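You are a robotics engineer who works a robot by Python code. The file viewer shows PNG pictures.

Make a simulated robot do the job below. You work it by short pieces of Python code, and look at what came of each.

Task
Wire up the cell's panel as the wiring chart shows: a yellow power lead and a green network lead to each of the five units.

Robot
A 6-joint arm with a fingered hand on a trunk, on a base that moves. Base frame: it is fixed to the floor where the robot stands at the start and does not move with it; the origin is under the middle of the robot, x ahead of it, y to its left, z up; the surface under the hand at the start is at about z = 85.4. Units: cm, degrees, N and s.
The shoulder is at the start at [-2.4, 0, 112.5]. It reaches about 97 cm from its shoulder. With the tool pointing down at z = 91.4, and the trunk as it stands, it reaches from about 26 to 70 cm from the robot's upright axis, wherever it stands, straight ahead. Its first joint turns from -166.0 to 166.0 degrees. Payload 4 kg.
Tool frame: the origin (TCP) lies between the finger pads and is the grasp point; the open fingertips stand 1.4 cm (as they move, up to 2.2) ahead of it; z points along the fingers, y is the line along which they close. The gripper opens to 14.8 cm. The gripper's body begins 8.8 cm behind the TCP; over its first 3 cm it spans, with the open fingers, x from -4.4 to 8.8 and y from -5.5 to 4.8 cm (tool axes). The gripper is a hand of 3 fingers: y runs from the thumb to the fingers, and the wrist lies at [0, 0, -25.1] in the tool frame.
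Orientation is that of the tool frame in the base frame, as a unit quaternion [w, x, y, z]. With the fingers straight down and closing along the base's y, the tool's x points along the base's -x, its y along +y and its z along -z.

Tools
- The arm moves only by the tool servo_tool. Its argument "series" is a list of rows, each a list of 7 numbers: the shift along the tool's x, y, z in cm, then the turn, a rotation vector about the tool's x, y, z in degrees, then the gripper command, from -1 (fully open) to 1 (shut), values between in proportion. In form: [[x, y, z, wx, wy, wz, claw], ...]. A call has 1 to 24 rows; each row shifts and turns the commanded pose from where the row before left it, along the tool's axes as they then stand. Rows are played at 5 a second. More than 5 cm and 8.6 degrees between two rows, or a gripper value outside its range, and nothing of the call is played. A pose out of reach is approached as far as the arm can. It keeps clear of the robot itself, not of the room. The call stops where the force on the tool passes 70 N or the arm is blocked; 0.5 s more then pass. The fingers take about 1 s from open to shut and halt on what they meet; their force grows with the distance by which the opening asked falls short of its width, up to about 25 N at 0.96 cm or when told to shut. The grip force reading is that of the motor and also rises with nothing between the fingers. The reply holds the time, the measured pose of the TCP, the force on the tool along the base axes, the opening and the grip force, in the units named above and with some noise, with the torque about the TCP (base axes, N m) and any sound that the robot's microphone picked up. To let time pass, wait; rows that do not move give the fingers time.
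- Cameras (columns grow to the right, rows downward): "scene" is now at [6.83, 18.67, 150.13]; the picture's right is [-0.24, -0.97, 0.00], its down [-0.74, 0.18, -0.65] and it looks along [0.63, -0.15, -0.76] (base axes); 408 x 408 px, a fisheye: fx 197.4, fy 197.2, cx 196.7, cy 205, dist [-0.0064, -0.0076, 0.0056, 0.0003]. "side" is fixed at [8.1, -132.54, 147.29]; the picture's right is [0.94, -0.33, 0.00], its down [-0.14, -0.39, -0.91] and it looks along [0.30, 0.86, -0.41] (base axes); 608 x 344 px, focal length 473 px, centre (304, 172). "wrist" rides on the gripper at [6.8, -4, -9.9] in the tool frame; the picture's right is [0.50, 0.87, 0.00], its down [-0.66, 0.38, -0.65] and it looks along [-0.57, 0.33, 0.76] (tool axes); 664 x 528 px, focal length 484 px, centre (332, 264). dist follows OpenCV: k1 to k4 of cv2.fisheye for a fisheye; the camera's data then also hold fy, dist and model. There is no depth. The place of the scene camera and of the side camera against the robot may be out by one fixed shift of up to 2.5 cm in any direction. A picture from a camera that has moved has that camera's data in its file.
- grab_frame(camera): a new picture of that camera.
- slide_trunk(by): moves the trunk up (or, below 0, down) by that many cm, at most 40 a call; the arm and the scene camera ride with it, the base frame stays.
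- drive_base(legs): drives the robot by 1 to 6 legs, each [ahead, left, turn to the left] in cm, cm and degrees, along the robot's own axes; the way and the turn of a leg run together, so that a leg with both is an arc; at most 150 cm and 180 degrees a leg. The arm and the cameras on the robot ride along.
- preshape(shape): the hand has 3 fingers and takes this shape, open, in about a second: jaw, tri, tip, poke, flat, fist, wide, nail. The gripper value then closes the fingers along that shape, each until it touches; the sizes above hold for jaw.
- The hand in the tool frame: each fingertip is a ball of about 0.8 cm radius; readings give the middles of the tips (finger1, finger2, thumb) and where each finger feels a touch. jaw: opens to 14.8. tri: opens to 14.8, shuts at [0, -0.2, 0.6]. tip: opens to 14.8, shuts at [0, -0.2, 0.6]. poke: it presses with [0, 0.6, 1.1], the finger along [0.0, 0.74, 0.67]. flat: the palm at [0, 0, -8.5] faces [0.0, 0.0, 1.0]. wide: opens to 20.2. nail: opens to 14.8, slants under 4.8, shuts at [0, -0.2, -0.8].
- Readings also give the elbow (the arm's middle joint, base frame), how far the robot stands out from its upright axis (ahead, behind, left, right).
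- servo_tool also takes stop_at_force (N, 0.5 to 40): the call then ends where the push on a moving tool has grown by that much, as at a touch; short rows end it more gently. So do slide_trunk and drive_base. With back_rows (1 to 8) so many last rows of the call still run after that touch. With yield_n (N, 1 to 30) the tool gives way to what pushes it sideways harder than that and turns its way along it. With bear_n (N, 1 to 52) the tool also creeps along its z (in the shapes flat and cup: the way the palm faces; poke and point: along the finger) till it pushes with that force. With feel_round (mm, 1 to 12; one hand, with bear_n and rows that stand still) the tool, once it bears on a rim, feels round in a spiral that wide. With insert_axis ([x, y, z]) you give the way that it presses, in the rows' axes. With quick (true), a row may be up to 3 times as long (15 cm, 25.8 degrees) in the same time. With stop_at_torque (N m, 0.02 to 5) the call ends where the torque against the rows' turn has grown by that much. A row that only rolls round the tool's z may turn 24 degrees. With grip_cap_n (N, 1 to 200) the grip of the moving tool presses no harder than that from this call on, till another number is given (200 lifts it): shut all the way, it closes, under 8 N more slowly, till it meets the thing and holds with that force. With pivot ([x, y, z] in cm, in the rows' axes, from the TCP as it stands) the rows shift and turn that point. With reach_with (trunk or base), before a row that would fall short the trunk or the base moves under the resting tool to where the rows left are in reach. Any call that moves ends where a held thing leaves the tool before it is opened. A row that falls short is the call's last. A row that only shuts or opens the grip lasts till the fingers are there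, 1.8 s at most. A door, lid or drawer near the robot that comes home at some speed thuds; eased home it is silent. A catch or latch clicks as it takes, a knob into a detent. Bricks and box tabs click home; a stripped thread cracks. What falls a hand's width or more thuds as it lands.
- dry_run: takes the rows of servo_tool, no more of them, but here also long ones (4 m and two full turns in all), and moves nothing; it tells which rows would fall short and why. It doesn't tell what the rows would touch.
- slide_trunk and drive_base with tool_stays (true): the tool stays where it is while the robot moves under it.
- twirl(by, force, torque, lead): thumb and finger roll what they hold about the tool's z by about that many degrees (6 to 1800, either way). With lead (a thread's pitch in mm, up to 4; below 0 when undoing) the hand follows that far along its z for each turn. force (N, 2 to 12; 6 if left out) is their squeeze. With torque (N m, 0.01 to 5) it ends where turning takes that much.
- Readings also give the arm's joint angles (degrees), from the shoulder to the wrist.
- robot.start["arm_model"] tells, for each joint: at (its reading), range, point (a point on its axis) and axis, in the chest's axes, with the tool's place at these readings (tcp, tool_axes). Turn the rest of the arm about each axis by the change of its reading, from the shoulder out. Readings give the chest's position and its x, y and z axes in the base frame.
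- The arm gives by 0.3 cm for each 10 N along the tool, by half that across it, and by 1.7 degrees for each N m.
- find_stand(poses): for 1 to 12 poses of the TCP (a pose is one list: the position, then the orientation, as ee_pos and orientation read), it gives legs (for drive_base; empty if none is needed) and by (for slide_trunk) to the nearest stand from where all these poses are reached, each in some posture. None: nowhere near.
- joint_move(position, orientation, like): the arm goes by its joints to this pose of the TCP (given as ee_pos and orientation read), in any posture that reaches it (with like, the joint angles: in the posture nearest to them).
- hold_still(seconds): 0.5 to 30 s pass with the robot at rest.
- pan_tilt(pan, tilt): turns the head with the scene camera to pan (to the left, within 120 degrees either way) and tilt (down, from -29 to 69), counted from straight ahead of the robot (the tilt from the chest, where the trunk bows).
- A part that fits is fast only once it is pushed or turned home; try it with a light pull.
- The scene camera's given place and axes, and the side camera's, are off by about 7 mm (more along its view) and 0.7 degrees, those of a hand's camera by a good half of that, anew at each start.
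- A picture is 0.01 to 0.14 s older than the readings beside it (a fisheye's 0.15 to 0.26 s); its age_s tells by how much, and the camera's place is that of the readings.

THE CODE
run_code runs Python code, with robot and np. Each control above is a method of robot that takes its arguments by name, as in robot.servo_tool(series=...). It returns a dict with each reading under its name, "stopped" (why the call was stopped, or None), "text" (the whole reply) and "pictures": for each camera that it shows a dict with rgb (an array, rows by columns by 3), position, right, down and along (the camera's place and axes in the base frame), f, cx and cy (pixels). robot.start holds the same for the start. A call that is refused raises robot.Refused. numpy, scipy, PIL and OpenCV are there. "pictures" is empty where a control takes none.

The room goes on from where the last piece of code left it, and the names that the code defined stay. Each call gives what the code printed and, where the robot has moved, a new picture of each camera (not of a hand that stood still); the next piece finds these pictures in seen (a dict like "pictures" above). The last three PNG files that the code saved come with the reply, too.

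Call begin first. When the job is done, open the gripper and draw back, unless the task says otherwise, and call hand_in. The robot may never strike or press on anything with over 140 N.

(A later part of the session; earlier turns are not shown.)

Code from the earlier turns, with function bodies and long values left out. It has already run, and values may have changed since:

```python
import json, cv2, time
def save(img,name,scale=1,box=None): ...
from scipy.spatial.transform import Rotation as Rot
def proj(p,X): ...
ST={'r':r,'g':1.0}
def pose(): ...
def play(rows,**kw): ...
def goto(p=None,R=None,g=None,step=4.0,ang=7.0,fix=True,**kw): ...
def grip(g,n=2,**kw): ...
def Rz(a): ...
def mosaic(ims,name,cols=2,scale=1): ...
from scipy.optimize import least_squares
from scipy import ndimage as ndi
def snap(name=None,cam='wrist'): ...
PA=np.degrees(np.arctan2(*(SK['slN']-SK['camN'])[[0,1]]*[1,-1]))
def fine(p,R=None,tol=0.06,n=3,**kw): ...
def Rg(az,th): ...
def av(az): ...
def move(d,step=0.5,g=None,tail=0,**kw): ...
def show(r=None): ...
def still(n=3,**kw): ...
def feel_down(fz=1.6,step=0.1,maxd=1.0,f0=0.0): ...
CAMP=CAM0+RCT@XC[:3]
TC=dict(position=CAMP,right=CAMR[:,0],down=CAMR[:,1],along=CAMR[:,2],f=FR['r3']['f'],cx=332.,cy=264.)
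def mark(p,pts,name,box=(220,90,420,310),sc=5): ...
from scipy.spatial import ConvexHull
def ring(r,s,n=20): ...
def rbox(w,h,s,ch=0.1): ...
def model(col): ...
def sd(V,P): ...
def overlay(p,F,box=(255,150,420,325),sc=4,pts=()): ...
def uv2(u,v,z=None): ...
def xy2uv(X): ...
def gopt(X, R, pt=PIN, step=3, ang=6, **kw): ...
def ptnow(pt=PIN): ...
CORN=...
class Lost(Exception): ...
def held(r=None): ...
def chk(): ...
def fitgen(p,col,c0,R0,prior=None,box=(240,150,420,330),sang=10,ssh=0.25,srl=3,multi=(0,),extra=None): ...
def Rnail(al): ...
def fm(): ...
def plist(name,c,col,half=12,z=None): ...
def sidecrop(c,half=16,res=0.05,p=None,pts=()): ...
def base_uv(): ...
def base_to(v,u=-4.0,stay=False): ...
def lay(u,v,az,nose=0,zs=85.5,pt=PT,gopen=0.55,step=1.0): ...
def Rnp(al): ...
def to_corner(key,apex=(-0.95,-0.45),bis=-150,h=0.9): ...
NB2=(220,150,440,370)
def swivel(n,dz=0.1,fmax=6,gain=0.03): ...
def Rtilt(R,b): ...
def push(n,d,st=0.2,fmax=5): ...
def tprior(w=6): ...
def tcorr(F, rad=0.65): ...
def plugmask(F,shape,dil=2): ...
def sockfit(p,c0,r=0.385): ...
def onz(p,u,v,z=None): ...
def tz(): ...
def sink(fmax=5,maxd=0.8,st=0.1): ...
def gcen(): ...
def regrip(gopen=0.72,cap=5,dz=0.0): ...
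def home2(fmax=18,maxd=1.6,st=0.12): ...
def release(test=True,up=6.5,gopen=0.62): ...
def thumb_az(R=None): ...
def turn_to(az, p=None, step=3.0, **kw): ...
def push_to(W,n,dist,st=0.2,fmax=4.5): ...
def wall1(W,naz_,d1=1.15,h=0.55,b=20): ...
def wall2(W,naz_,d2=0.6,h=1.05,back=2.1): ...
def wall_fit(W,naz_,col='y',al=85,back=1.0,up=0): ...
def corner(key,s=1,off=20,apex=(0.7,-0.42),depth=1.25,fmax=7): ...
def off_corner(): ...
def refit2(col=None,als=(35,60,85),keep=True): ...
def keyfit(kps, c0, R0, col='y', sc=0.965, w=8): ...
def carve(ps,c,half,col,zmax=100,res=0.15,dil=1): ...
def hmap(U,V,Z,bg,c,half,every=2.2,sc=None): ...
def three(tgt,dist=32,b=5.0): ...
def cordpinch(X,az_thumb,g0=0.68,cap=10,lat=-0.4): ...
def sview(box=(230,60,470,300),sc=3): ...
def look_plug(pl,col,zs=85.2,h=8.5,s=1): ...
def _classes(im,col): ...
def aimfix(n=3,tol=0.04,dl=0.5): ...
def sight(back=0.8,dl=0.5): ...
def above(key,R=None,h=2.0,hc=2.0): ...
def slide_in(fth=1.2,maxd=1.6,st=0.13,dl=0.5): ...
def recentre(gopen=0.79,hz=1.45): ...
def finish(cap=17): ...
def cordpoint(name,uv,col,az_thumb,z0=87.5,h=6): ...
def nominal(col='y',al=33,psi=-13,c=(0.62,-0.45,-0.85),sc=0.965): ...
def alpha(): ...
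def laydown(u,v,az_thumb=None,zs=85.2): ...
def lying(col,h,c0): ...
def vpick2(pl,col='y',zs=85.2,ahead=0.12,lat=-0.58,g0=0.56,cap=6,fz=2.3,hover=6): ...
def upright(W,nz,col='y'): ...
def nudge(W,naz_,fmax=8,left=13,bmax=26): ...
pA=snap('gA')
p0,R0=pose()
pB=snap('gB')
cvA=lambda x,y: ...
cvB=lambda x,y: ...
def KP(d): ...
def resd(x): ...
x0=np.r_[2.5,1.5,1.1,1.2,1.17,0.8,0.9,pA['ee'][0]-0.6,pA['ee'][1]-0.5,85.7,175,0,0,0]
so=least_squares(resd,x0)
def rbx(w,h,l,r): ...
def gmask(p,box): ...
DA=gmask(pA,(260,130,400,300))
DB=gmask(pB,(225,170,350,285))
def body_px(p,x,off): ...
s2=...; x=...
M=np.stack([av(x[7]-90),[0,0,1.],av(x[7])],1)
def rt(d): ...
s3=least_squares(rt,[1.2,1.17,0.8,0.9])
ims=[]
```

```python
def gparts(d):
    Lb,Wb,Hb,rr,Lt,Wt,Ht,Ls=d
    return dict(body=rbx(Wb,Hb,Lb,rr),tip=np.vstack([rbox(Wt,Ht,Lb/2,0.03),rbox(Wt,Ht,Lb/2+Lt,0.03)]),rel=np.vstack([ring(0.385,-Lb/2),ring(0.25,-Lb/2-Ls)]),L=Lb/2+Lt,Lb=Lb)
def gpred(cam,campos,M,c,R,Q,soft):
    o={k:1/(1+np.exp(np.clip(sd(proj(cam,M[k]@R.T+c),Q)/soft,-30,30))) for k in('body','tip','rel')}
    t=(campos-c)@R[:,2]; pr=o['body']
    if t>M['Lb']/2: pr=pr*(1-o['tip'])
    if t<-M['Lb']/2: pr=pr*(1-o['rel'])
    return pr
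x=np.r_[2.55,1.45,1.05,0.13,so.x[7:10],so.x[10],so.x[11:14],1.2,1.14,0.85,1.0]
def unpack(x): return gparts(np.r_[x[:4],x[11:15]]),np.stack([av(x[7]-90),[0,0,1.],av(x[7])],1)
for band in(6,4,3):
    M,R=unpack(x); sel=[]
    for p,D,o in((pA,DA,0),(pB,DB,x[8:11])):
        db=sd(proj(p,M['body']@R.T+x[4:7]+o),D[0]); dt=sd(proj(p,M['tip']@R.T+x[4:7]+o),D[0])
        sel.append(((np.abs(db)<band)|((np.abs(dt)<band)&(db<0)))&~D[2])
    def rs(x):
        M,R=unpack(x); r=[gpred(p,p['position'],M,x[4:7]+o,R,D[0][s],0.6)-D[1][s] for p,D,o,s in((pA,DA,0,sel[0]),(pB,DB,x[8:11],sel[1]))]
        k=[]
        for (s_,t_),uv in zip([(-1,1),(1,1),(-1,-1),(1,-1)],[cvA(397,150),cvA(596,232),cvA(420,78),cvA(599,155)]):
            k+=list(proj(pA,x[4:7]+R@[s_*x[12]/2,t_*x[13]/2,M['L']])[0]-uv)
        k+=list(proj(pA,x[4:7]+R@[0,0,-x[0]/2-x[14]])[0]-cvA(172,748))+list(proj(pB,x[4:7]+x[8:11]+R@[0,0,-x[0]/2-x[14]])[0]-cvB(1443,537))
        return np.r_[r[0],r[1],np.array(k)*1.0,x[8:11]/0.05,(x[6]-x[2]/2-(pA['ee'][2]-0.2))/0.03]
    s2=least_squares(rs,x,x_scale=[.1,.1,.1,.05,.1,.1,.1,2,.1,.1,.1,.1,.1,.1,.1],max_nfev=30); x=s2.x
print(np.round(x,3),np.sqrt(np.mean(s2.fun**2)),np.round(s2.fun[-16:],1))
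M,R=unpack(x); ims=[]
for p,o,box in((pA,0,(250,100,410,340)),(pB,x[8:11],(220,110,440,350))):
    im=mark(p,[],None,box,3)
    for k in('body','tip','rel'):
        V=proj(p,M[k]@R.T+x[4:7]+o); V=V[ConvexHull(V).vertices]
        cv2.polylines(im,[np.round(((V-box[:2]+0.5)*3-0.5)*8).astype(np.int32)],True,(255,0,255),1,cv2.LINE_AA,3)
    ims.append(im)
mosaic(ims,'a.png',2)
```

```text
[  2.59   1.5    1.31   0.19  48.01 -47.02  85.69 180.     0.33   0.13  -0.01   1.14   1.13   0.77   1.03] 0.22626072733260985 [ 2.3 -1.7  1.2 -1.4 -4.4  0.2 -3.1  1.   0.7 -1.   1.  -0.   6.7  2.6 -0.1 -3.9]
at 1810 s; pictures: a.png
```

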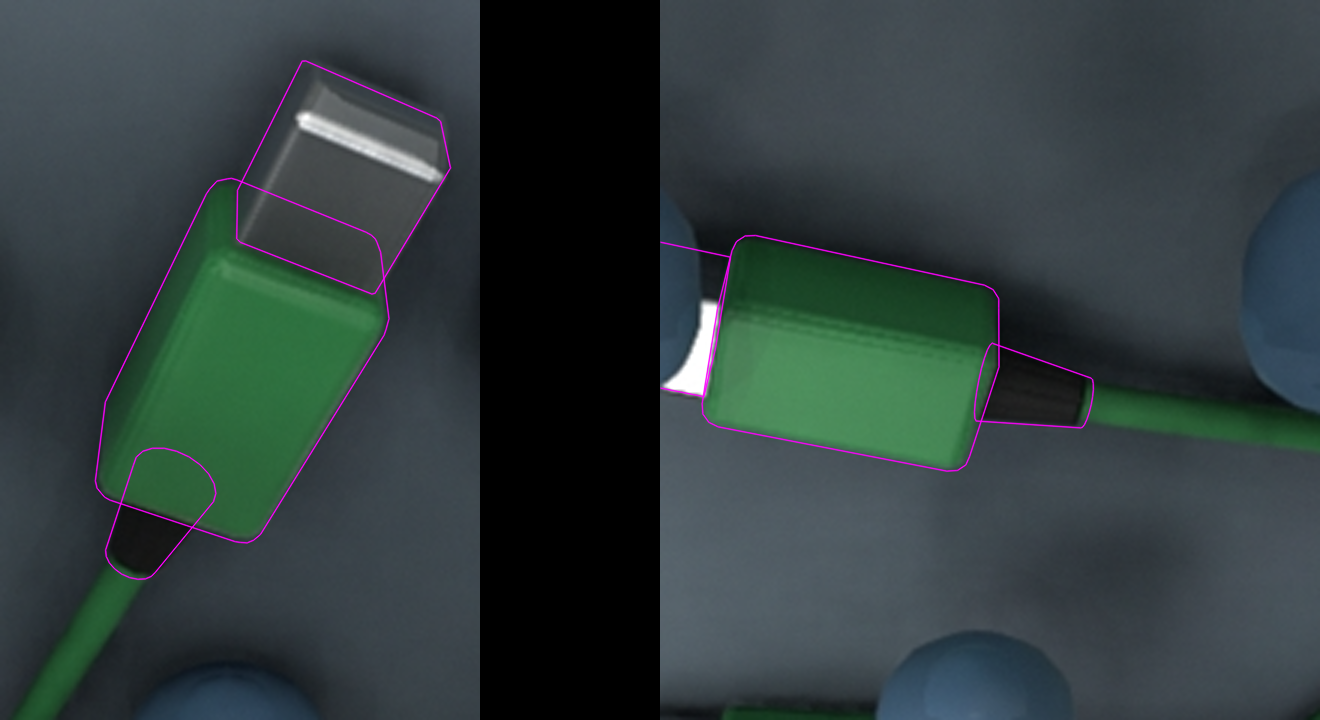

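```python
GM=gparts([2.59,1.5,1.25,0.19,1.14,1.13,0.78,0.97]); _modelY=model; _fitY=fitgen
def model(col): return _modelY('y') if col=='y' else GM
def fitgreen(p,c0,R0,prior=None,box=(240,110,420,340),sang=10,ssh=0.25,srl=8,**kw):
    box=(box[0],min(box[1],100),box[2],box[3])
    P,cf,fing=gmask(p,box); im=p['rgb'][box[1]:box[3],box[0]:box[2]].astype(float)
    f2=(((im[...,2]-im[...,0])/(im.max(2)+8)>0.33)&(im[...,2]>im[...,1]))
    fing=ndi.binary_dilation(ndi.binary_opening(fing.reshape(f2.shape)|f2,iterations=1),iterations=2).ravel()
    c0=np.array(c0,float); x=np.r_[c0,0,0,0]; RR=lambda x:R0@Rot.from_rotvec(np.radians(x[3:])).as_matrix()
    for band,soft in[(12,2.5),(7,1.2),(4,0.7),(3,0.6)]:
        R=RR(x); D={k:sd(proj(TC,GM[k]@R.T+x[:3]),P) for k in('body','tip','rel')}
        far=sd(proj(TC,np.vstack([ring(0.36,-2.15),ring(1.2,-2.6),ring(1.2,-3.6)])@R.T+x[:3]),P)
        s=((np.abs(D['body'])<band)|((D['body']<0)&((np.abs(D['tip'])<band)|(np.abs(D['rel'])<band))))&~fing&(far>0); Q=P[s]
        def res(x):
            R=RR(x); return np.r_[gpred(TC,CAMP,GM,x[:3],R,Q,soft)-cf[s],(x[:3]-c0)/ssh,x[3:5]/sang,x[5]/srl,prior(x[:3],R) if prior else []]
        so=least_squares(res,x,x_scale=[.1,.1,.1,3,3,3],max_nfev=12); x=so.x
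    R=RR(x); return dict(x=x,R=R,tip=x[:3]+GM['L']*R[:,2],rms=float(np.sqrt(np.mean(so.fun**2))),col='g')
def fitgen(p,col,c0,R0,**kw): return _fitY(p,'y',c0,R0,**kw) if col=='y' else fitgreen(p,c0,R0,**kw)
GH=1.2
pl=dict(c=np.array([48.0,-47.0,85.78]),az=180)
move([0,0,4],1); grip(0.5,3)
q=look_plug(pl,'g'); ct,psi=vpick2(q,'g',ahead=0.2,lat=-0.7,g0=0.5)
```

```text
plug [ 41.53 -52.96] az -177.9 2.73 1.71 moved [0.2  0.04]
touch at 85.02 [None, [-1.78, 1.25, 0.0], None]
lying c [ 0.26 -0.71 -0.36] psi 1.8 k 1.024 rms 0.12
1836.5 ee [48.43, -46.31, 84.86] F [0.0, -0.37, 1.81] w 1.99 gf 4.2 tips [[1.3, 0.79, -0.9], [-1.31, 0.81, -0.88], [0.02, -1.94, -0.96]] touch [[1.2, 0.2, -0.76], [-0.99, 0.29, -0.83], [0.09, -1.31, -0.7]]
1838.5 ee [48.41, -46.18, 85.63] F [0.68, 0.31, -0.39] w 1.96 gf 4.4 tips [[1.3, 0.79, -0.9], [-1.31, 0.81, -0.88], [0.02, -1.94, -0.96]] touch [[1.2, 0.03, -0.56], [-1.02, 0.28, -0.85], [0.06, -1.31, -0.88]]
lying c [ 0.25 -0.55 -0.66] psi -2.9 k 1.038 rms 0.10
at 1839 s; pictures: scene, wrist, side, pick.png
```

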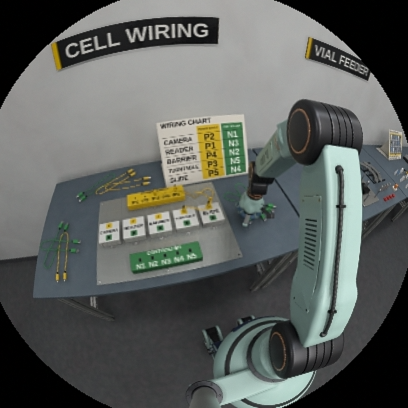

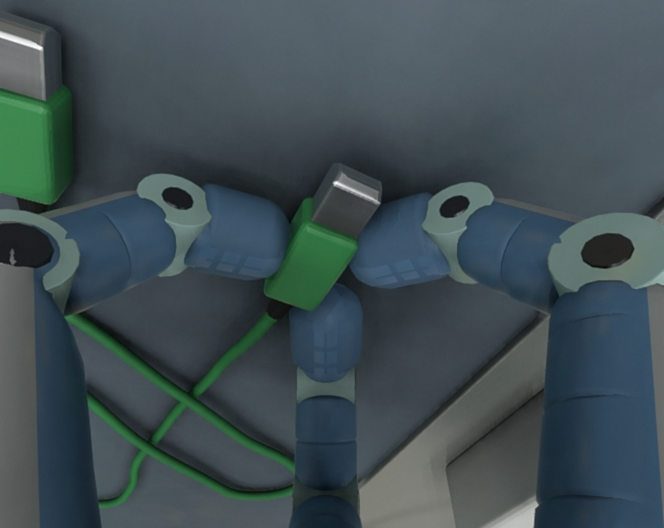

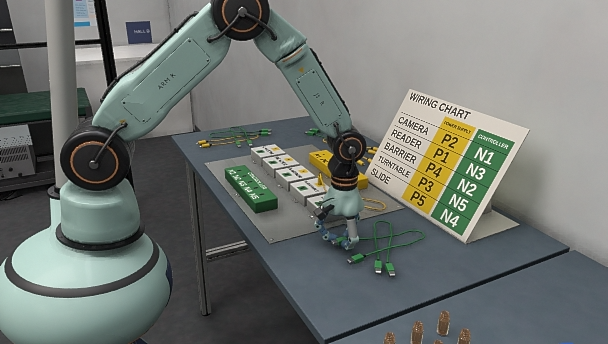

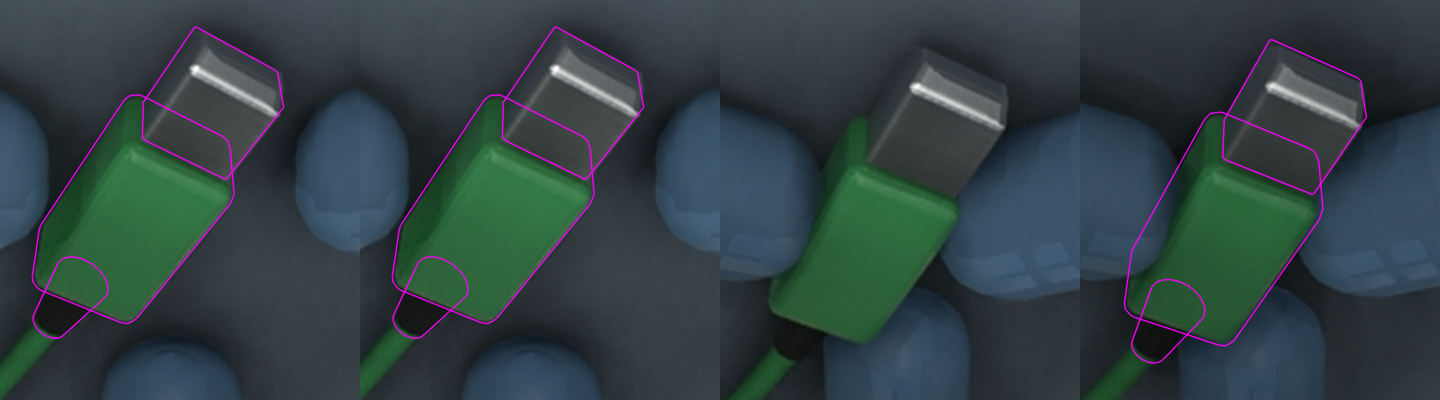

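```python
move([0,0,7],1.0,tail=1); chk()
ims=corner('R',s=1,apex=(0.8,-0.5),depth=1.1)[1:]
off_corner()
def gfit(als=(30,),keep=False,prior=None):
    p=snap('n1'); best=None; t=ST['r']['touch'][2]
    pr=(lambda c,R:[((np.array(t)-c)@R[:,0]+0.72)*8]) if t is not None else None
    starts=([(ST['F']['x'][:3],ST['F']['R'])] if keep else [])+[((0.4,-0.5,-0.6),Rnp(al)) for al in als]
    for c0,R0 in starts:
        G=fitgreen(p,c0,R0,prior=pr,sang=20,ssh=0.4,srl=12)
        if best is None or G['rms']<best['rms']-0.004: best=G
    ST['F']=G=best; ST['T']=G['tip'].copy(); ST['pc']=G['x'][:3]; a=G['R'][:,2]; w=G['R'][:,0]
    print('alpha %.0f psi %.0f yaw %.1f rms %.2f'%(np.degrees(np.arcsin(a[2])),np.degrees(np.arctan2(a[1],a[0])),np.degrees(np.arctan2(-w[0],w[1])),G['rms']),'T',G['tip'],'c',G['x'][:3],'w',w)
    return overlay(p,G,(240,120,420,350),2)
ims.append(gfit((20,35))); show()
mosaic(ims,'a.png',3)
```

```text
0.05:[-0.1 -0.3  0.5] 0.01:[ 0.1 -0.2  0. ] -0.20:[ 0.2  0.  -1.1] -0.20:[ 0.4 -0.5 -2.6] -0.25:[ 0.4 -0.1 -3.9] -0.29:[ 0.4  0.3 -4.2] -0.47:[ 0.2  0.9 -3.2] -0.64:[ 0.2 -0.6 -3.8] -1.00:[ 0.2 -0.1 -0.5] -0.98:[-0.1  0.   0.1] -1.22:[ 0.2 -0.2  0.2]
[-0.95 -0.53 -1.22]
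1857.6 ee [46.55, -37.38, 87.54] F [0.09, -0.26, -0.25] w 1.66 gf 4.1 tips [[1.11, 0.82, -0.85], [-1.16, 0.77, -0.85], [0.02, -1.83, -0.81]] touch [[1.0, 0.09, -0.52], [-0.86, 0.35, -1.0], [0.22, -1.11, -0.75]]
alpha 26 psi -17 yaw -17.1 rms 0.15 T [ 2.61 -1.08  0.39] c [ 0.53 -0.44 -0.68] w [0.29 0.96 0.  ]
1860.0 ee [46.17, -37.93, 92.17] F [-0.08, 0.36, -0.24] w 1.66 gf 4.1 tips [[1.11, 0.82, -0.85], [-1.16, 0.77, -0.85], [0.02, -1.83, -0.81]] touch [[0.96, 0.11, -0.5], [-0.73, 0.37, -1.06], [0.21, -1.23, -0.69]]
at 1860 s; pictures: scene, wrist, side, a.png
```

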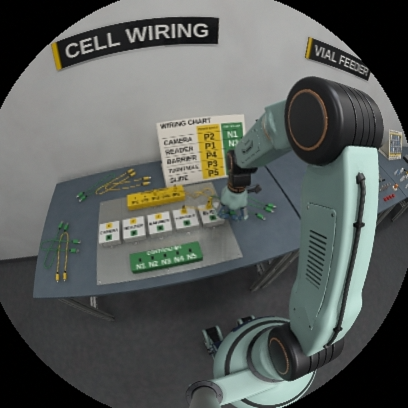

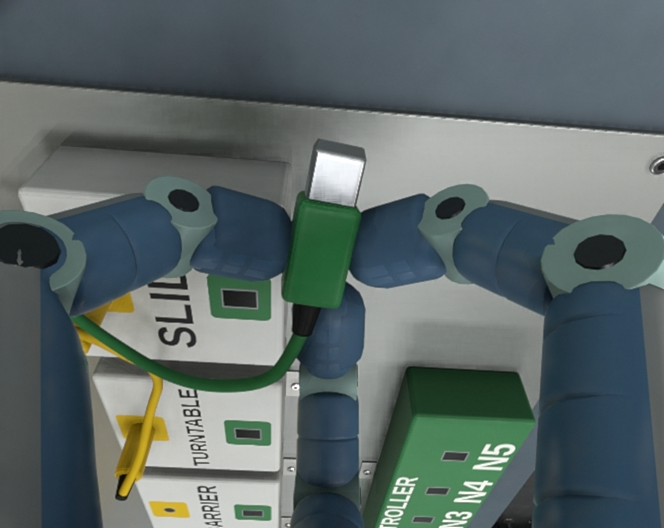

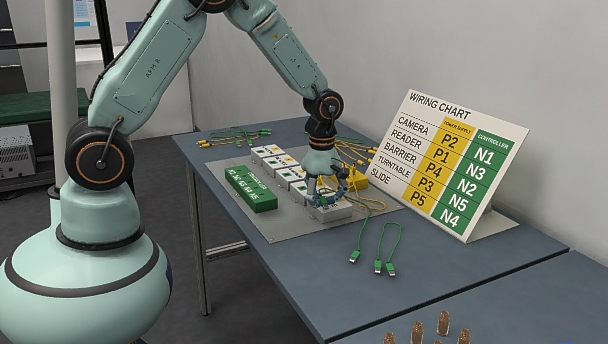

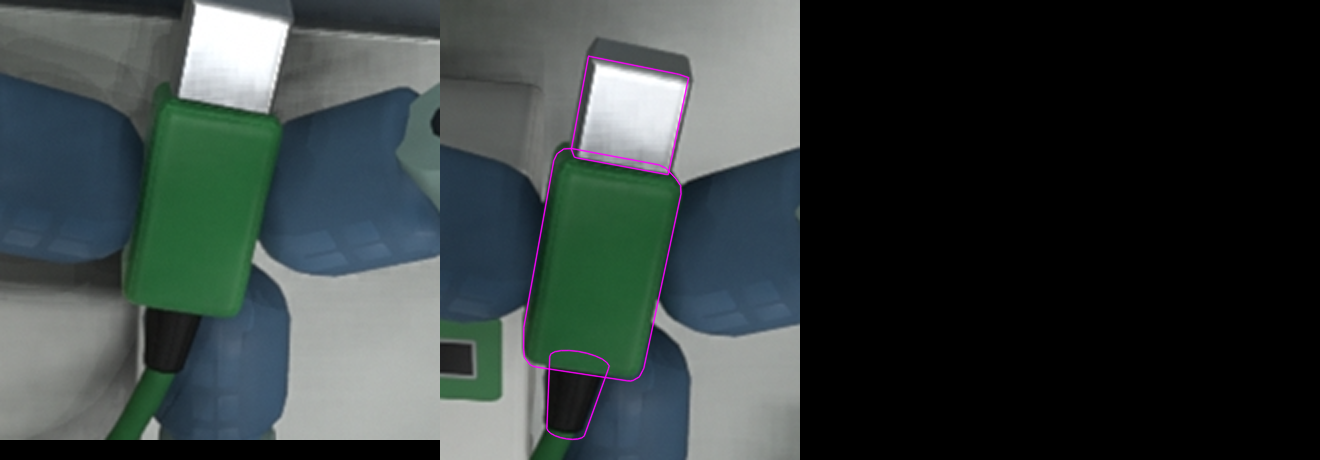

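```python
def boxlines(p,u0,u1,v0,v1,box=(0,100,400,400),sc=2.5):
    im=mark(p,[],None,box,sc)
    for z in(88.76,85.5):
        V=proj(p,np.array([uv2(u,v,z) for u,v in[(u0,v0),(u0,v1),(u1,v1),(u1,v0)]]))
        cv2.polylines(im,[np.round(((V-box[:2]+0.5)*sc-0.5)*8).astype(np.int32)],True,(255,0,0) if z>88 else (255,255,0),1,cv2.LINE_AA,3)
    return im
p=snap(); print(xy2uv(CORN['R'][0]))
save(boxlines(p,42.05,50.8,-42.6,-34.0),'a.png')
```

```text
[ 42.05 -42.6 ]
at 1860 s; pictures: a.png
```

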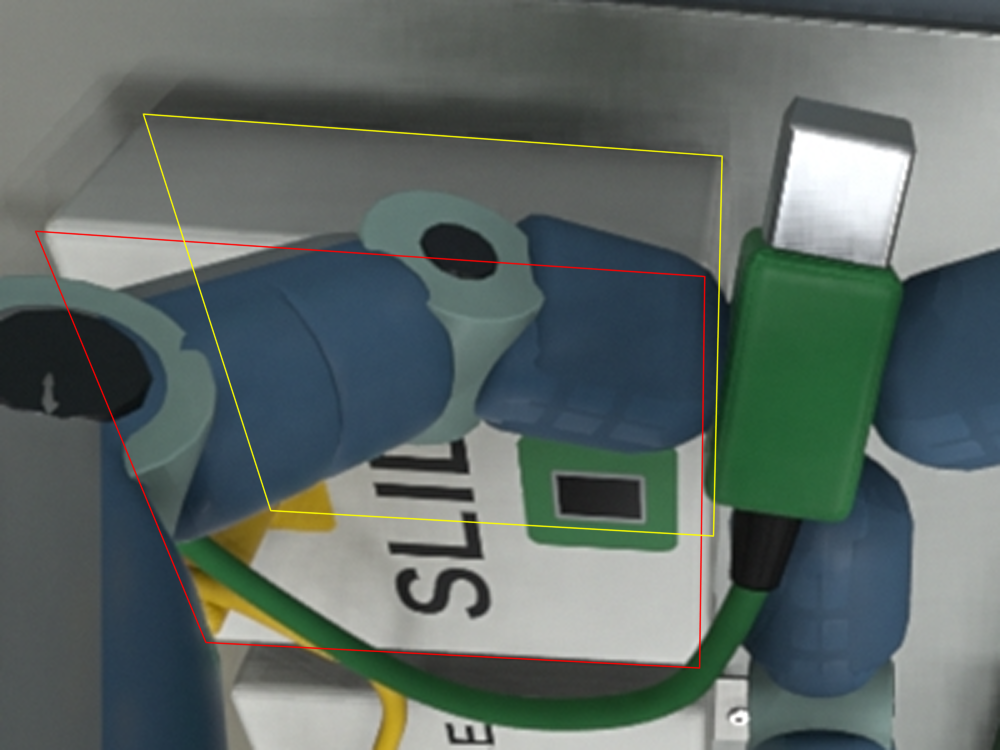

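```python
def corner(key,s=1,off=20,apex=(0.7,-0.42),depth=1.25,fmax=7,gain=0.02,start=0.15):
    C,caz=CORN[key]; bis=-180+off if s>0 else -off
    azt=caz+bis+90; R=Rg(azt,0); A=np.array([-s*apex[0],apex[1],0]); ST['corner']=(C,R,A)
    turn_to(azt,C+[0,0,max(3.0,min(pose()[0][2]-88.76,6))]-R@A,step=2); chk()
    fine(C+[0,0,0.9]-R@A,R,step=1); chk()
    e1=av(caz+45);e2=av(caz-45)
    ims=[mark(snap(),[(C,(255,0,0))]+[(C+k*e,(255,0,0)) for k in(1.5,3) for e in(e1,e2)],None,NB2,2)]
    move([0,0,start-0.9],0.3,tail=3,stop_at_force=4); out=[]
    for j in range(22):
        f=fm(); lat=np.clip(f[:2]*gain,-0.06,0.06)*(np.abs(f[:2])>1.2)
        move([lat[0],lat[1],-0.13],0.3,tail=3); q=R.T@(C-pose()[0]); f=fm(); out.append('%.2f:%s'%(q[2],np.round(R.T@f,1)))
        if not held() or q[2]<-depth or f[2]>fmax: break
    print(' '.join(out)); print(np.round(q,2)); show(); ims.append(mark(snap(),[],None,(240,120,420,350),2)); ST['s']=s
    return ims
ims=corner('R',s=1,apex=(0.55,-0.55),depth=1.3,gain=0.0,start=-0.2,fmax=6.5)[1:]
off_corner(); ims.append(gfit((20,35,45))); show()
mosaic(ims,'a.png',3)
```

```text
-0.43:[ 0.  -0.3  0.2] -0.45:[-0.1  0.  -0.1] -0.54:[-0.1 -0.3 -1.5] -0.82:[ 0.5  0.2 -1. ] -0.89:[-0.  -0.3 -1.2] -1.05:[ 0.6 -0.5 -1.6] -1.11:[ 0.5  0.3 -1.3] -1.28:[ 1.1 -0.1 -0.8] -1.53:[ 0.8 -0.4 -0.1]
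[-0.6  -0.49 -1.53]
1873.7 ee [46.69, -37.06, 87.23] F [0.14, -0.92, 0.08] w 1.57 gf 5.2 tips [[1.11, 0.82, -0.85], [-0.88, 0.53, -1.05], [0.03, -1.79, -0.93]] touch [[0.99, 0.2, -0.63], [-0.52, 0.21, -1.32], [0.2, -1.12, -0.63]]
alpha 43 psi -24 yaw -22.8 rms 0.16 T [ 2.55 -1.28  0.71] c [ 0.91 -0.54 -0.94] w [0.39 0.92 0.03]
1876.4 ee [46.39, -37.54, 92.09] F [-0.25, 0.11, -0.17] w 1.54 gf 5.1 tips [[1.11, 0.82, -0.85], [-0.92, 0.55, -1.0], [0.03, -1.79, -0.93]] touch [[1.02, 0.2, -0.61], [-0.38, 0.31, -1.31], [0.26, -1.06, -0.77]]
at 1876 s; pictures: scene, wrist, side, a.png
```

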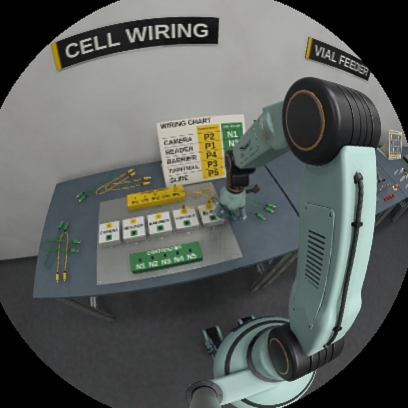

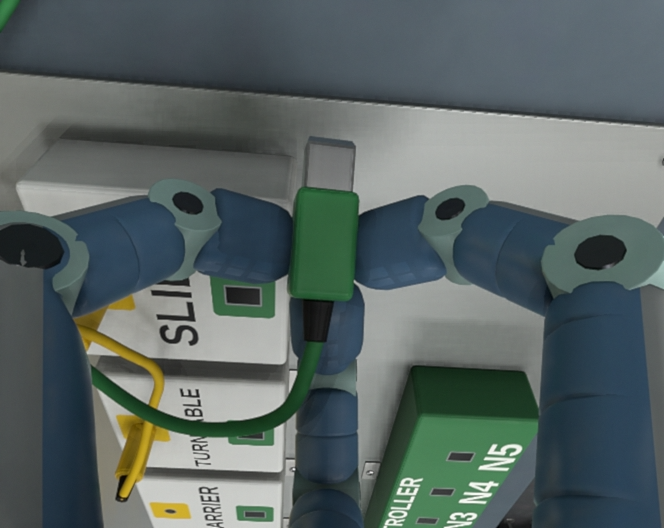

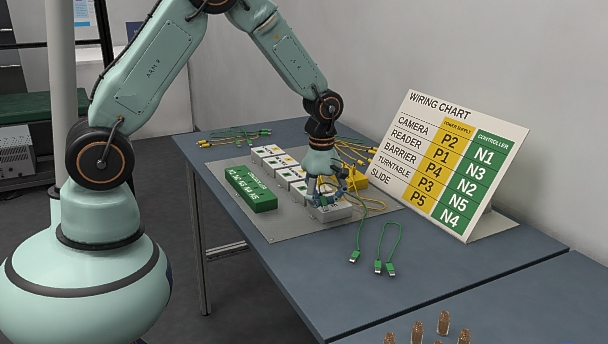

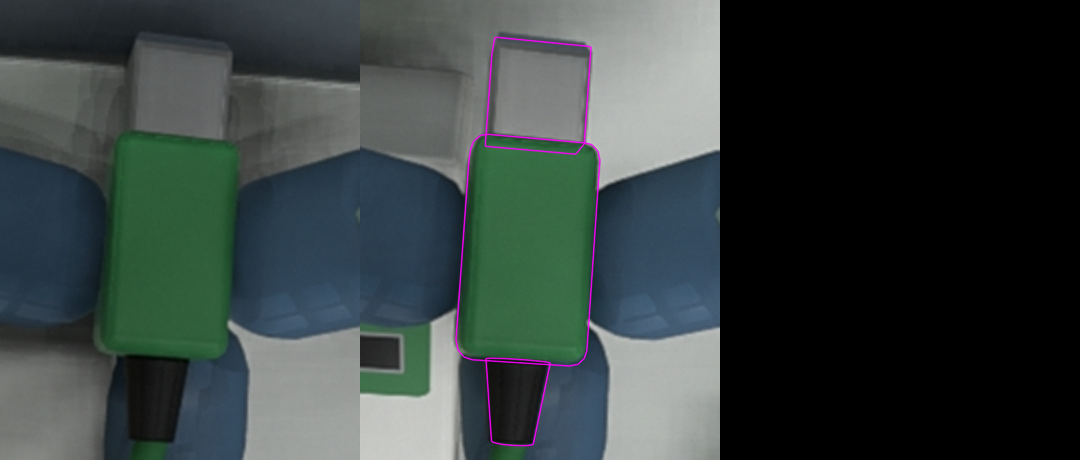

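```python
def gnudge(W,naz_,fmax=7,left=4,bmax=24):
    n=av(naz_); F=ST['F']; a=F['R'][:,2]; T=ST['T']; al=np.degrees(np.arcsin(a[2])); w=F['R'][:,0]; psi=np.clip(np.degrees(np.arctan2(-w[0],w[1])),-40,10)
    b=float(np.clip(62-al,0,bmax)); b=b if b>5 else 0
    if b>12: psi=min(psi,-18)
    Rv=Rg(naz_+psi+90,0); ax=np.cross([0,0,1.],n); R=Rot.from_rotvec(ax*np.radians(b)).as_matrix()@Rv
    tips=np.array(ST['r']['fingertips']); kn=[np.array([3.7*np.cos(t),3.7*np.sin(t),-1.7]) for t in np.radians([30,150,270])]
    up=F['R'][:,1]*np.sign(F['R'][0,1]); E=T+0.39*up          # leading edge of the tip
    low=max([-(R@t)[2]+0.8 for t in tips]+[-(R@t)[2]+1.15 for t in kn]); dT=-(R@E)[2]
    h=max(low+0.2,min(dT-0.8,1.2)); tc=ST['r']['touch']; M=(tips[0]+tips[2])/2+[0,0,0.15]; G=T+a*((M-T)@a)
    L=np.linalg.norm(T-G); off=(R@(T-G))@n; print('b %.0f psi %.0f h %.2f edge below top %.2f off %.2f L %.2f'%(b,psi,h,dT-h,off,L))
    if dT-h<0.4: raise Lost('tip too short')
    lat=np.cross([0,0,1.],n); P=W-n*((R@E)@n+0.6)-lat*((R@T)@lat)+[0,0,h]
    if np.linalg.norm(pose()[0]-P)>4.5 or np.degrees(Rot.from_matrix(pose()[1].T@R).magnitude())>50:
        turn_to(naz_+psi+90,P-n*0.3+[0,0,3.2],step=2); goto(P-n*0.2+[0,0,1.6],R,step=1)
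    else:
        goto(P-n*0.2+[0,0,0.5],R,step=0.5,ang=5)
    chk(); r=fine(P,R,step=0.4,stop_at_force=2); chk(); f0=still(3)
    if r['stopped'] or np.linalg.norm(f0)>1.3: show(); raise Lost('touched')
    out=[]; s0=pose()[0]@n; sc=None; need=off-L*np.sin(np.radians(left if b==0 else 8))+0.1
    for j in range(20):
        move(n*0.18,0.3,tail=3); f=fm()-f0; s=pose()[0]@n-s0; out.append('%.2f:%.1f,%.1f'%(s,f@n,f[2]))
        if sc is None and -f@n>0.7: sc=min(s-0.15,0.75)
        if -f@n>fmax or not held() or s>(sc if sc is not None else 0.65)+need-0.08: break
    print('; '.join(out)); show(); im=mark(snap(),[],None,(240,120,420,350),2)
    move(-n*2.4,0.4,tail=2); chk()
    return [im,gfit((55,75,90),keep=True)]
grip(0.85,3,grip_cap_n=6); show(); chk()
W=uv2(32,-30.35,88.76); nz=PA+90
ims=gnudge(W,nz); show()
mosaic(ims,'a.png',3)
```

```text
1877.2 ee [46.37, -37.54, 92.08] F [0.04, -0.22, 0.05] w 1.55 gf 5.1 tips [[1.11, 0.82, -0.85], [-0.92, 0.55, -1.0], [0.03, -1.79, -0.93]] touch [[0.96, 0.14, -0.78], [-0.1, 0.35, -1.39], [0.22, -1.17, -0.76]]
b 19 psi -23 h 0.63 edge below top 0.80 off 1.20 L 2.55
0.17:0.1,0.6; 0.24:0.2,0.2; 0.55:0.2,0.2; 0.72:-0.3,-0.2; 0.92:-0.9,0.1; 1.00:-1.9,0.6; 1.18:-2.7,0.9; 1.37:-1.3,0.3; 1.61:-1.6,0.6
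1896.5 ee [36.01, -27.64, 89.43] F [0.32, -1.64, 0.25] w 1.16 gf 0.3 tips [[1.14, 0.89, -0.66], [-0.93, 0.56, -0.95], [-0.02, -1.56, -0.63]] touch [[0.88, 0.4, -0.54], None, [0.33, -0.98, -0.58]]
1898.3 ee [36.41, -30.01, 89.38] F [-0.05, -0.28, -0.04] w 1.16 gf 0.6 tips [[1.22, 0.91, -0.7], [-0.93, 0.56, -0.95], [-0.02, -1.56, -0.63]] touch [[0.91, 0.27, -0.38], None, [0.36, -0.99, -0.44]]
Traceback (most recent call last):
  File "code175", line 29, in <module>
    ims=gnudge(W,nz); show()
  File "code175", line 25, in gnudge
    move(-n*2.4,0.4,tail=2); chk()
                             ~~~^^
  File "code59", line 6, in chk
    if not held(): show(); raise Lost('plug not held')
                           ^^^^^^^^^^^^^^^^^^^^^^^^^^^
Lost: plug not held
at 1898 s; pictures: scene, wrist, side
```

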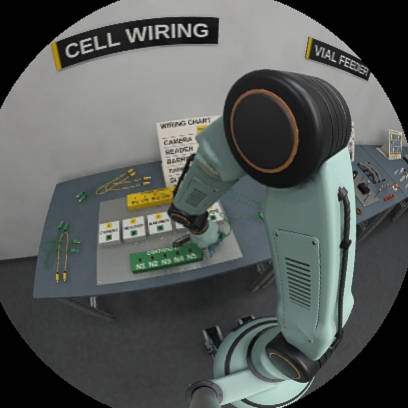

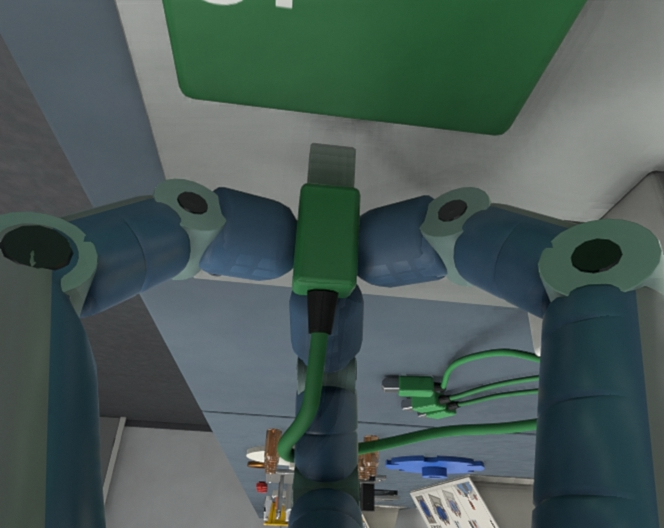

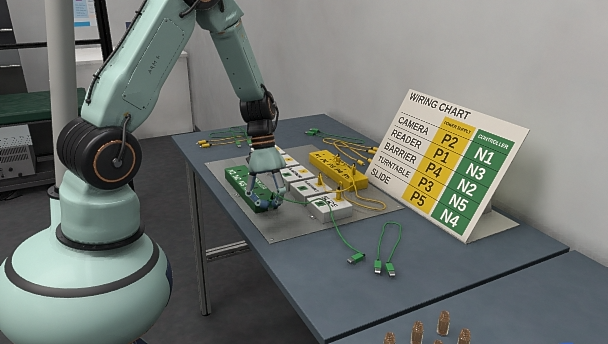

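```python
grip(0.91,4,grip_cap_n=5); show()
ims=[gfit((45,60,75),keep=True)]; mosaic(ims,'a.png',1)
```

```text
1899.3 ee [36.41, -30.01, 89.38] F [0.29, 0.05, -0.19] w 1.08 gf 4.8 tips [[1.02, 1.04, -0.78], [-0.72, 0.35, -0.95], [-0.02, -1.56, -0.63]] touch [[0.9, 0.23, -0.23], [-0.21, 0.21, -1.38], [0.38, -1.11, -0.27]]
alpha 57 psi -22 yaw -22.4 rms 0.19 T [ 2.1  -0.92  1.41] c [ 0.86 -0.41 -0.62] w [ 0.38  0.92 -0.  ]
at 1899 s; pictures: scene, wrist, side, a.png
```

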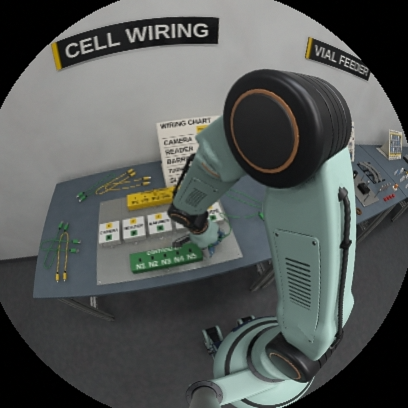

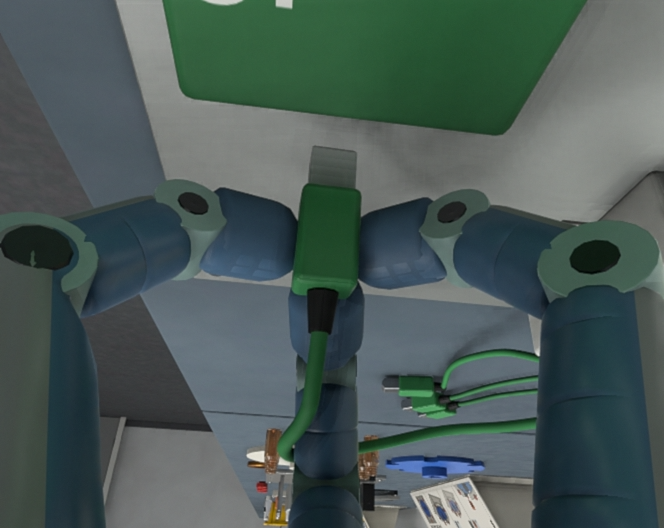

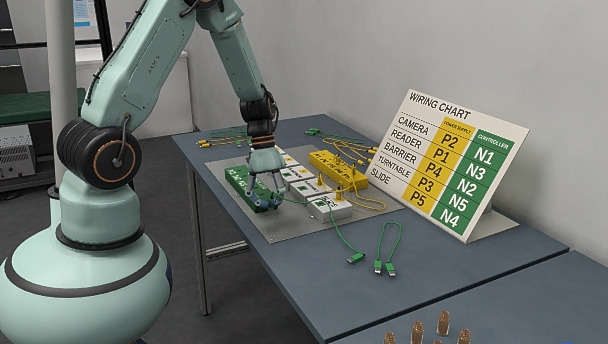

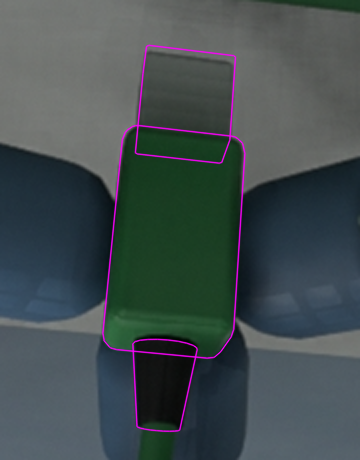

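```python
def layflat(u,v,az_thumb=None,zs=85.5):
    azt=thumb_az() if az_thumb is None else az_thumb; X=uv2(u,v,zs); R=Rg(azt,0); T=ST['T']
    turn_to(azt,X+[0,0,max(T[2]+2.5,min(pose()[0][2]-zs,8))],step=1.2); goto(X+[0,0,T[2]+0.7],step=0.8,stop_at_force=2)
    hd=R@ST['F']['R'][:,2]; hd[2]=0; hd/=max(np.linalg.norm(hd),1e-6)
    for j in range(16):
        if pose()[0][2]<zs+0.15: break
        touching=fm()[2]>0.6
        move(np.array([0,0,-0.2])-hd*(0.2 if touching else 0),0.3,tail=3)
        if fm()[2]>5: break
    show(); grip(0.74,3); grip(0.48,3); move([0,0,0.5],0.25,tail=2); move([0,0,8],1.0,tail=2,stop_at_force=2)
layflat(33,-40,175)
p=snap('lk'); G=plist('lk',uv2(33,-39,86),'g',half=6,z=86.08)
```

```text
1912.7 ee [38.45, -36.85, 85.36] F [-0.1, 0.89, 2.34] w 1.17 gf 5.0 tips [[1.02, 0.89, -0.78], [-0.9, 0.48, -0.77], [-0.06, -1.42, -0.83]] touch [[0.77, 0.35, -0.74], [-0.41, 0.29, -1.21], [0.19, -1.0, -0.82]]
  plug [ 32.65 -42.36] az 118.3 2.71 1.32
at 1920 s; pictures: scene, wrist, side
```

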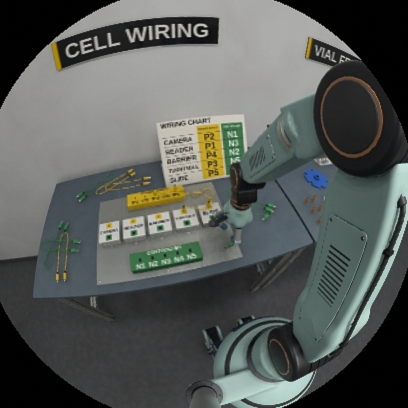

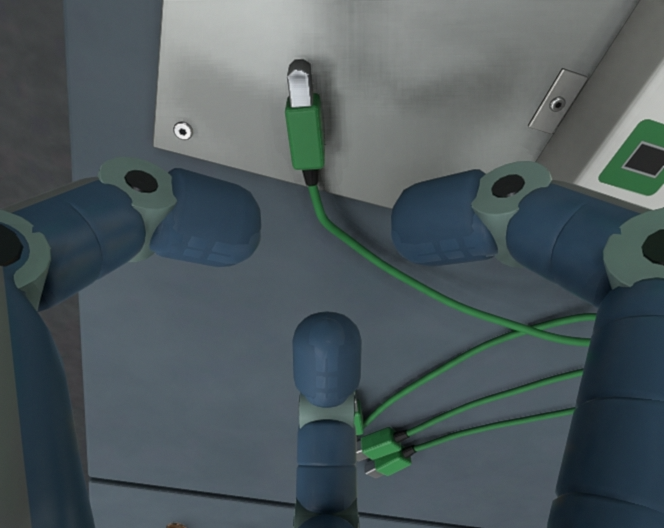

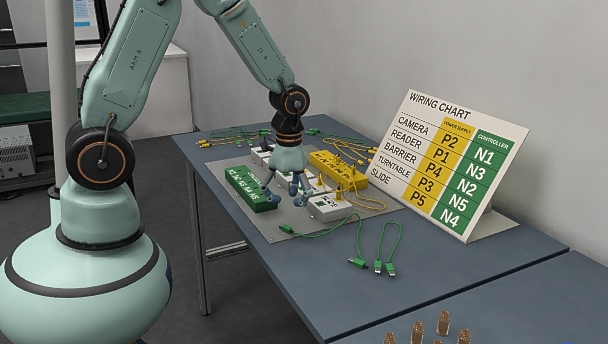

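```python
ST['roll']=90
def Rpl(al,col='g'): return Rnp(al)@Rz(ST['roll']) if col=='g' else Rnp(al)
def lying(col,h,c0):
    p=snap('n1'); rl=ST['roll']; hz=0.66 if col=='y' else (0.72 if rl else 0.58); zk=-0.03-hz+h
    c0=np.array([c0[0],c0[1],zk]); pr=lambda c,R:[R[2,2]*40,(c[2]-zk-(0.3 if col=='y' else -0.2))*3]+([R[2,1 if rl else 0]*40] if col=='g' else [])
    G=fitgen(p,col,c0,Rpl(0,col),prior=pr,sang=20,ssh=0.6,box=(210,130,430,350),multi=(0,)); c=G['x'][:3]
    k=(zk-CAMP[2])/(c[2]-CAMP[2]); ct=CAMP+k*(c-CAMP); a=G['R'][:,2]; psi=np.degrees(np.arctan2(a[1],a[0]))
    print('lying c',ct,'psi %.1f k %.3f rms %.2f'%(psi,k,G['rms']))
    return ct,psi,G['rms'],overlay(p,G,(220,130,400,340),2)
q=look_plug(G[0],'g',zs=85.5); ct,psi=vpick2(q,'g',zs=85.5,ahead=0.15,lat=-0.9,g0=0.44,fz=1.8)
```

```text
plug [ 32.61 -42.14] az 120.2 2.71 1.52 moved [-0.08  0.22]
goto err 0.31871798548215835 0.18231098704208218
goto err 0.36431147791649293 0.18158718113594635
touch at 85.35 [[2.13, 1.11, -0.09], [-2.03, 1.24, -0.03], [-0.01, -2.92, -0.14]]
lying c [ 0.42 -1.04 -0.5 ] psi 2.4 k 1.016 rms 0.15
lying c [ 0.13 -0.86 -0.5 ] psi -0.8 k 1.028 rms 0.10
1944.3 ee [38.64, -36.79, 85.35] F [-0.15, -0.36, 2.24] w 1.62 gf 6.3 tips [[0.97, 0.7, -0.9], [-1.19, 0.86, -0.88], [0.03, -1.82, -0.92]] touch [[0.69, 0.03, -0.43], [-0.71, 0.16, -0.89], [0.21, -1.31, -0.59]]
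1946.2 ee [38.77, -36.85, 86.11] F [0.38, -0.28, -0.41] w 1.43 gf 6.7 tips [[0.97, 0.71, -0.79], [-1.09, 0.69, -0.93], [0.01, -1.72, -0.77]] touch [[0.84, 0.03, -0.47], [-0.87, 0.2, -0.77], [0.14, -1.26, -0.7]]
lying c [ 0.54 -0.61 -0.8 ] psi -12.1 k 1.020 rms 0.08
at 1946 s; pictures: scene, wrist, side, pick.png
```

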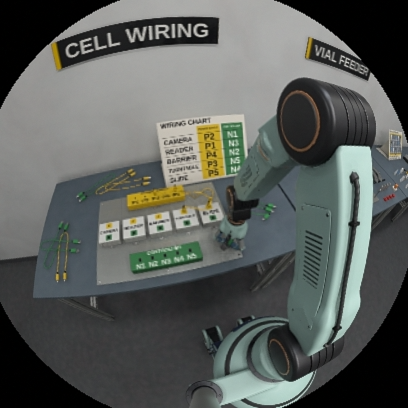

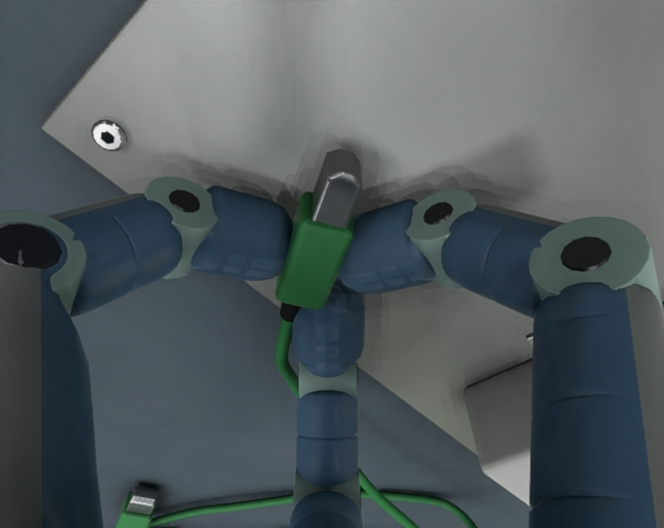

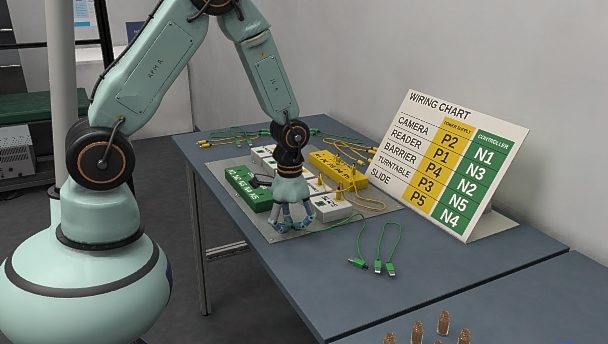

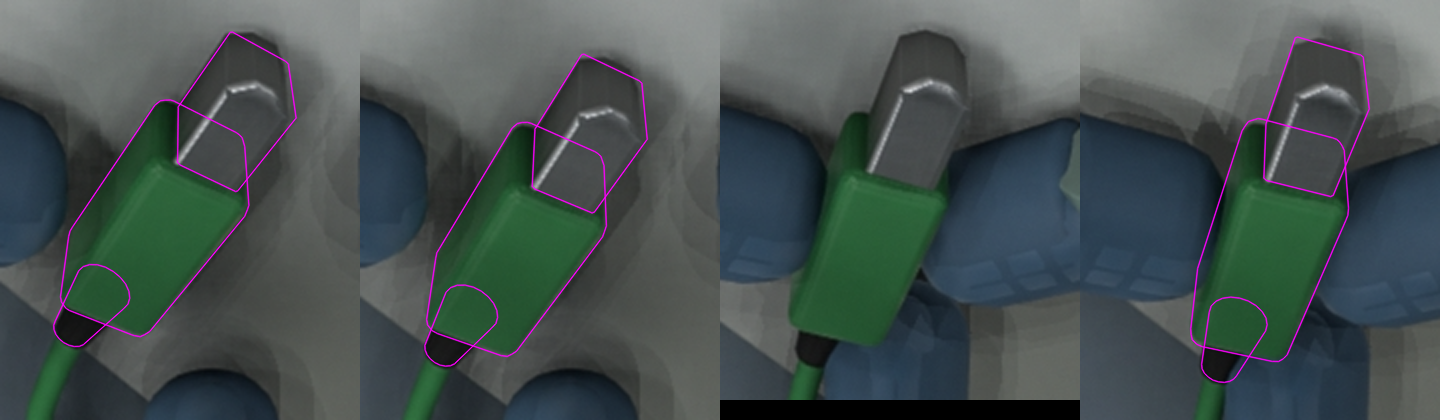

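```python
def regrab(col,zs,ahead=0.0,lat=-0.88,g0=0.56,tilt=4,fz=5,cap=5):
    # the hand is open around the lying plug, tips about 0.25 above the surface
    ims=[]
    for i in range(3):
        ct,psi,rms,im=lying(col,0.25,(ahead+0.2*(i==0),lat+0.2*(i==0))); e=np.array([ct[0]-ahead,ct[1]-lat,0])
        if rms>0.3 or np.linalg.norm(e)>1.1 or abs(psi)>20: mosaic([im],'pick.png',1); raise Lost('lying fit')
        if np.linalg.norm(e)<0.08 and abs(psi)<3 or i==2: break
        k=int(np.ceil(abs(psi)/8)) if abs(psi)>2 else 1
        play([[float(e[0])/k,float(e[1])/k,0,0,0,float(psi)/k if abs(psi)>2 else 0,ST['g']]]*k+[[0,0,0,0,0,0,ST['g']]]*2)
    ims.append(im); R0=pose()[1]; Rt=R0@Rot.from_rotvec([np.radians(-tilt),0,0]).as_matrix(); assert (Rt@[0,-1,0])[2]<0
    gopt(ptnow(np.array([0,-2.4,0])),Rt,np.array([0,-2.4,0]),ang=4); move([0,0,-0.15],0.15,tail=1); feel_down(fz-0.8,0.1,0.9); show()
    grip(1.0,7,grip_cap_n=cap,bear_n=fz); show(); ims.append(mark(snap(),[],None,(220,130,400,340),2))
    move([0,0,0.8],0.4,tail=2); grip(1.0,3,grip_cap_n=6); goto(None,R0); still(2); show()
    ct,psi,rms,im=lying(col,-0.05,(ahead,lat)); ims.append(im); mosaic(ims,'pick.png',4); chk()
move(av(PA+90)*3.0+av(PA)*0.5,0.8); move([0,0,-0.45],0.25,stop_at_force=2); feel_down(1.0,0.1,0.8)
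grip(0.74,3); grip(0.5,3); move([0,0,0.3],0.3,tail=2); show()
regrab('g',85.5,ahead=0.0,lat=-1.0)
```

```text
1954.4 ee [38.78, -34.07, 85.62] F [0.09, 0.23, 0.21] w 3.57 gf 0.1 tips [[2.18, 1.26, -0.85], [-2.15, 1.3, -0.81], [-0.01, -2.71, -0.9]] touch None
lying c [ 0.5  -0.68 -0.5 ] psi -6.4 k 1.024 rms 0.19
lying c [ 0.17 -1.01 -0.5 ] psi -0.0 k 1.028 rms 0.18
lying c [-0.08 -0.97 -0.5 ] psi -0.0 k 1.019 rms 0.20
1961.2 ee [38.47, -33.25, 85.4] F [-1.28, -0.27, 5.45] w 3.67 gf 0.0 tips [[2.18, 1.26, -0.85], [-2.15, 1.3, -0.81], [0.01, -2.61, -0.82]] touch [None, None, [0.0, -2.71, -0.15]]
1964.4 ee [38.7, -33.2, 85.4] F [-0.56, -0.24, 4.7] w 1.63 gf 4.8 tips [[1.17, 0.7, -0.93], [-1.0, 0.63, -0.9], [0.02, -1.85, -1.0]] touch [[1.02, 0.25, -0.87], [-0.99, -0.05, -0.92], [-0.02, -1.47, -0.67]]
1967.1 ee [38.56, -33.19, 85.94] F [0.11, -0.06, -0.19] w 1.57 gf 4.3 tips [[1.17, 0.7, -0.93], [-1.05, 0.57, -0.81], [0.0, -1.92, -0.91]] touch [[0.92, 0.19, -0.87], [-1.07, 0.01, -0.7], [-0.09, -1.22, -0.79]]
lying c [-0.26 -0.59 -0.8 ] psi 6.4 k 1.023 rms 0.12
at 1967 s; pictures: scene, wrist, side, pick.png
```

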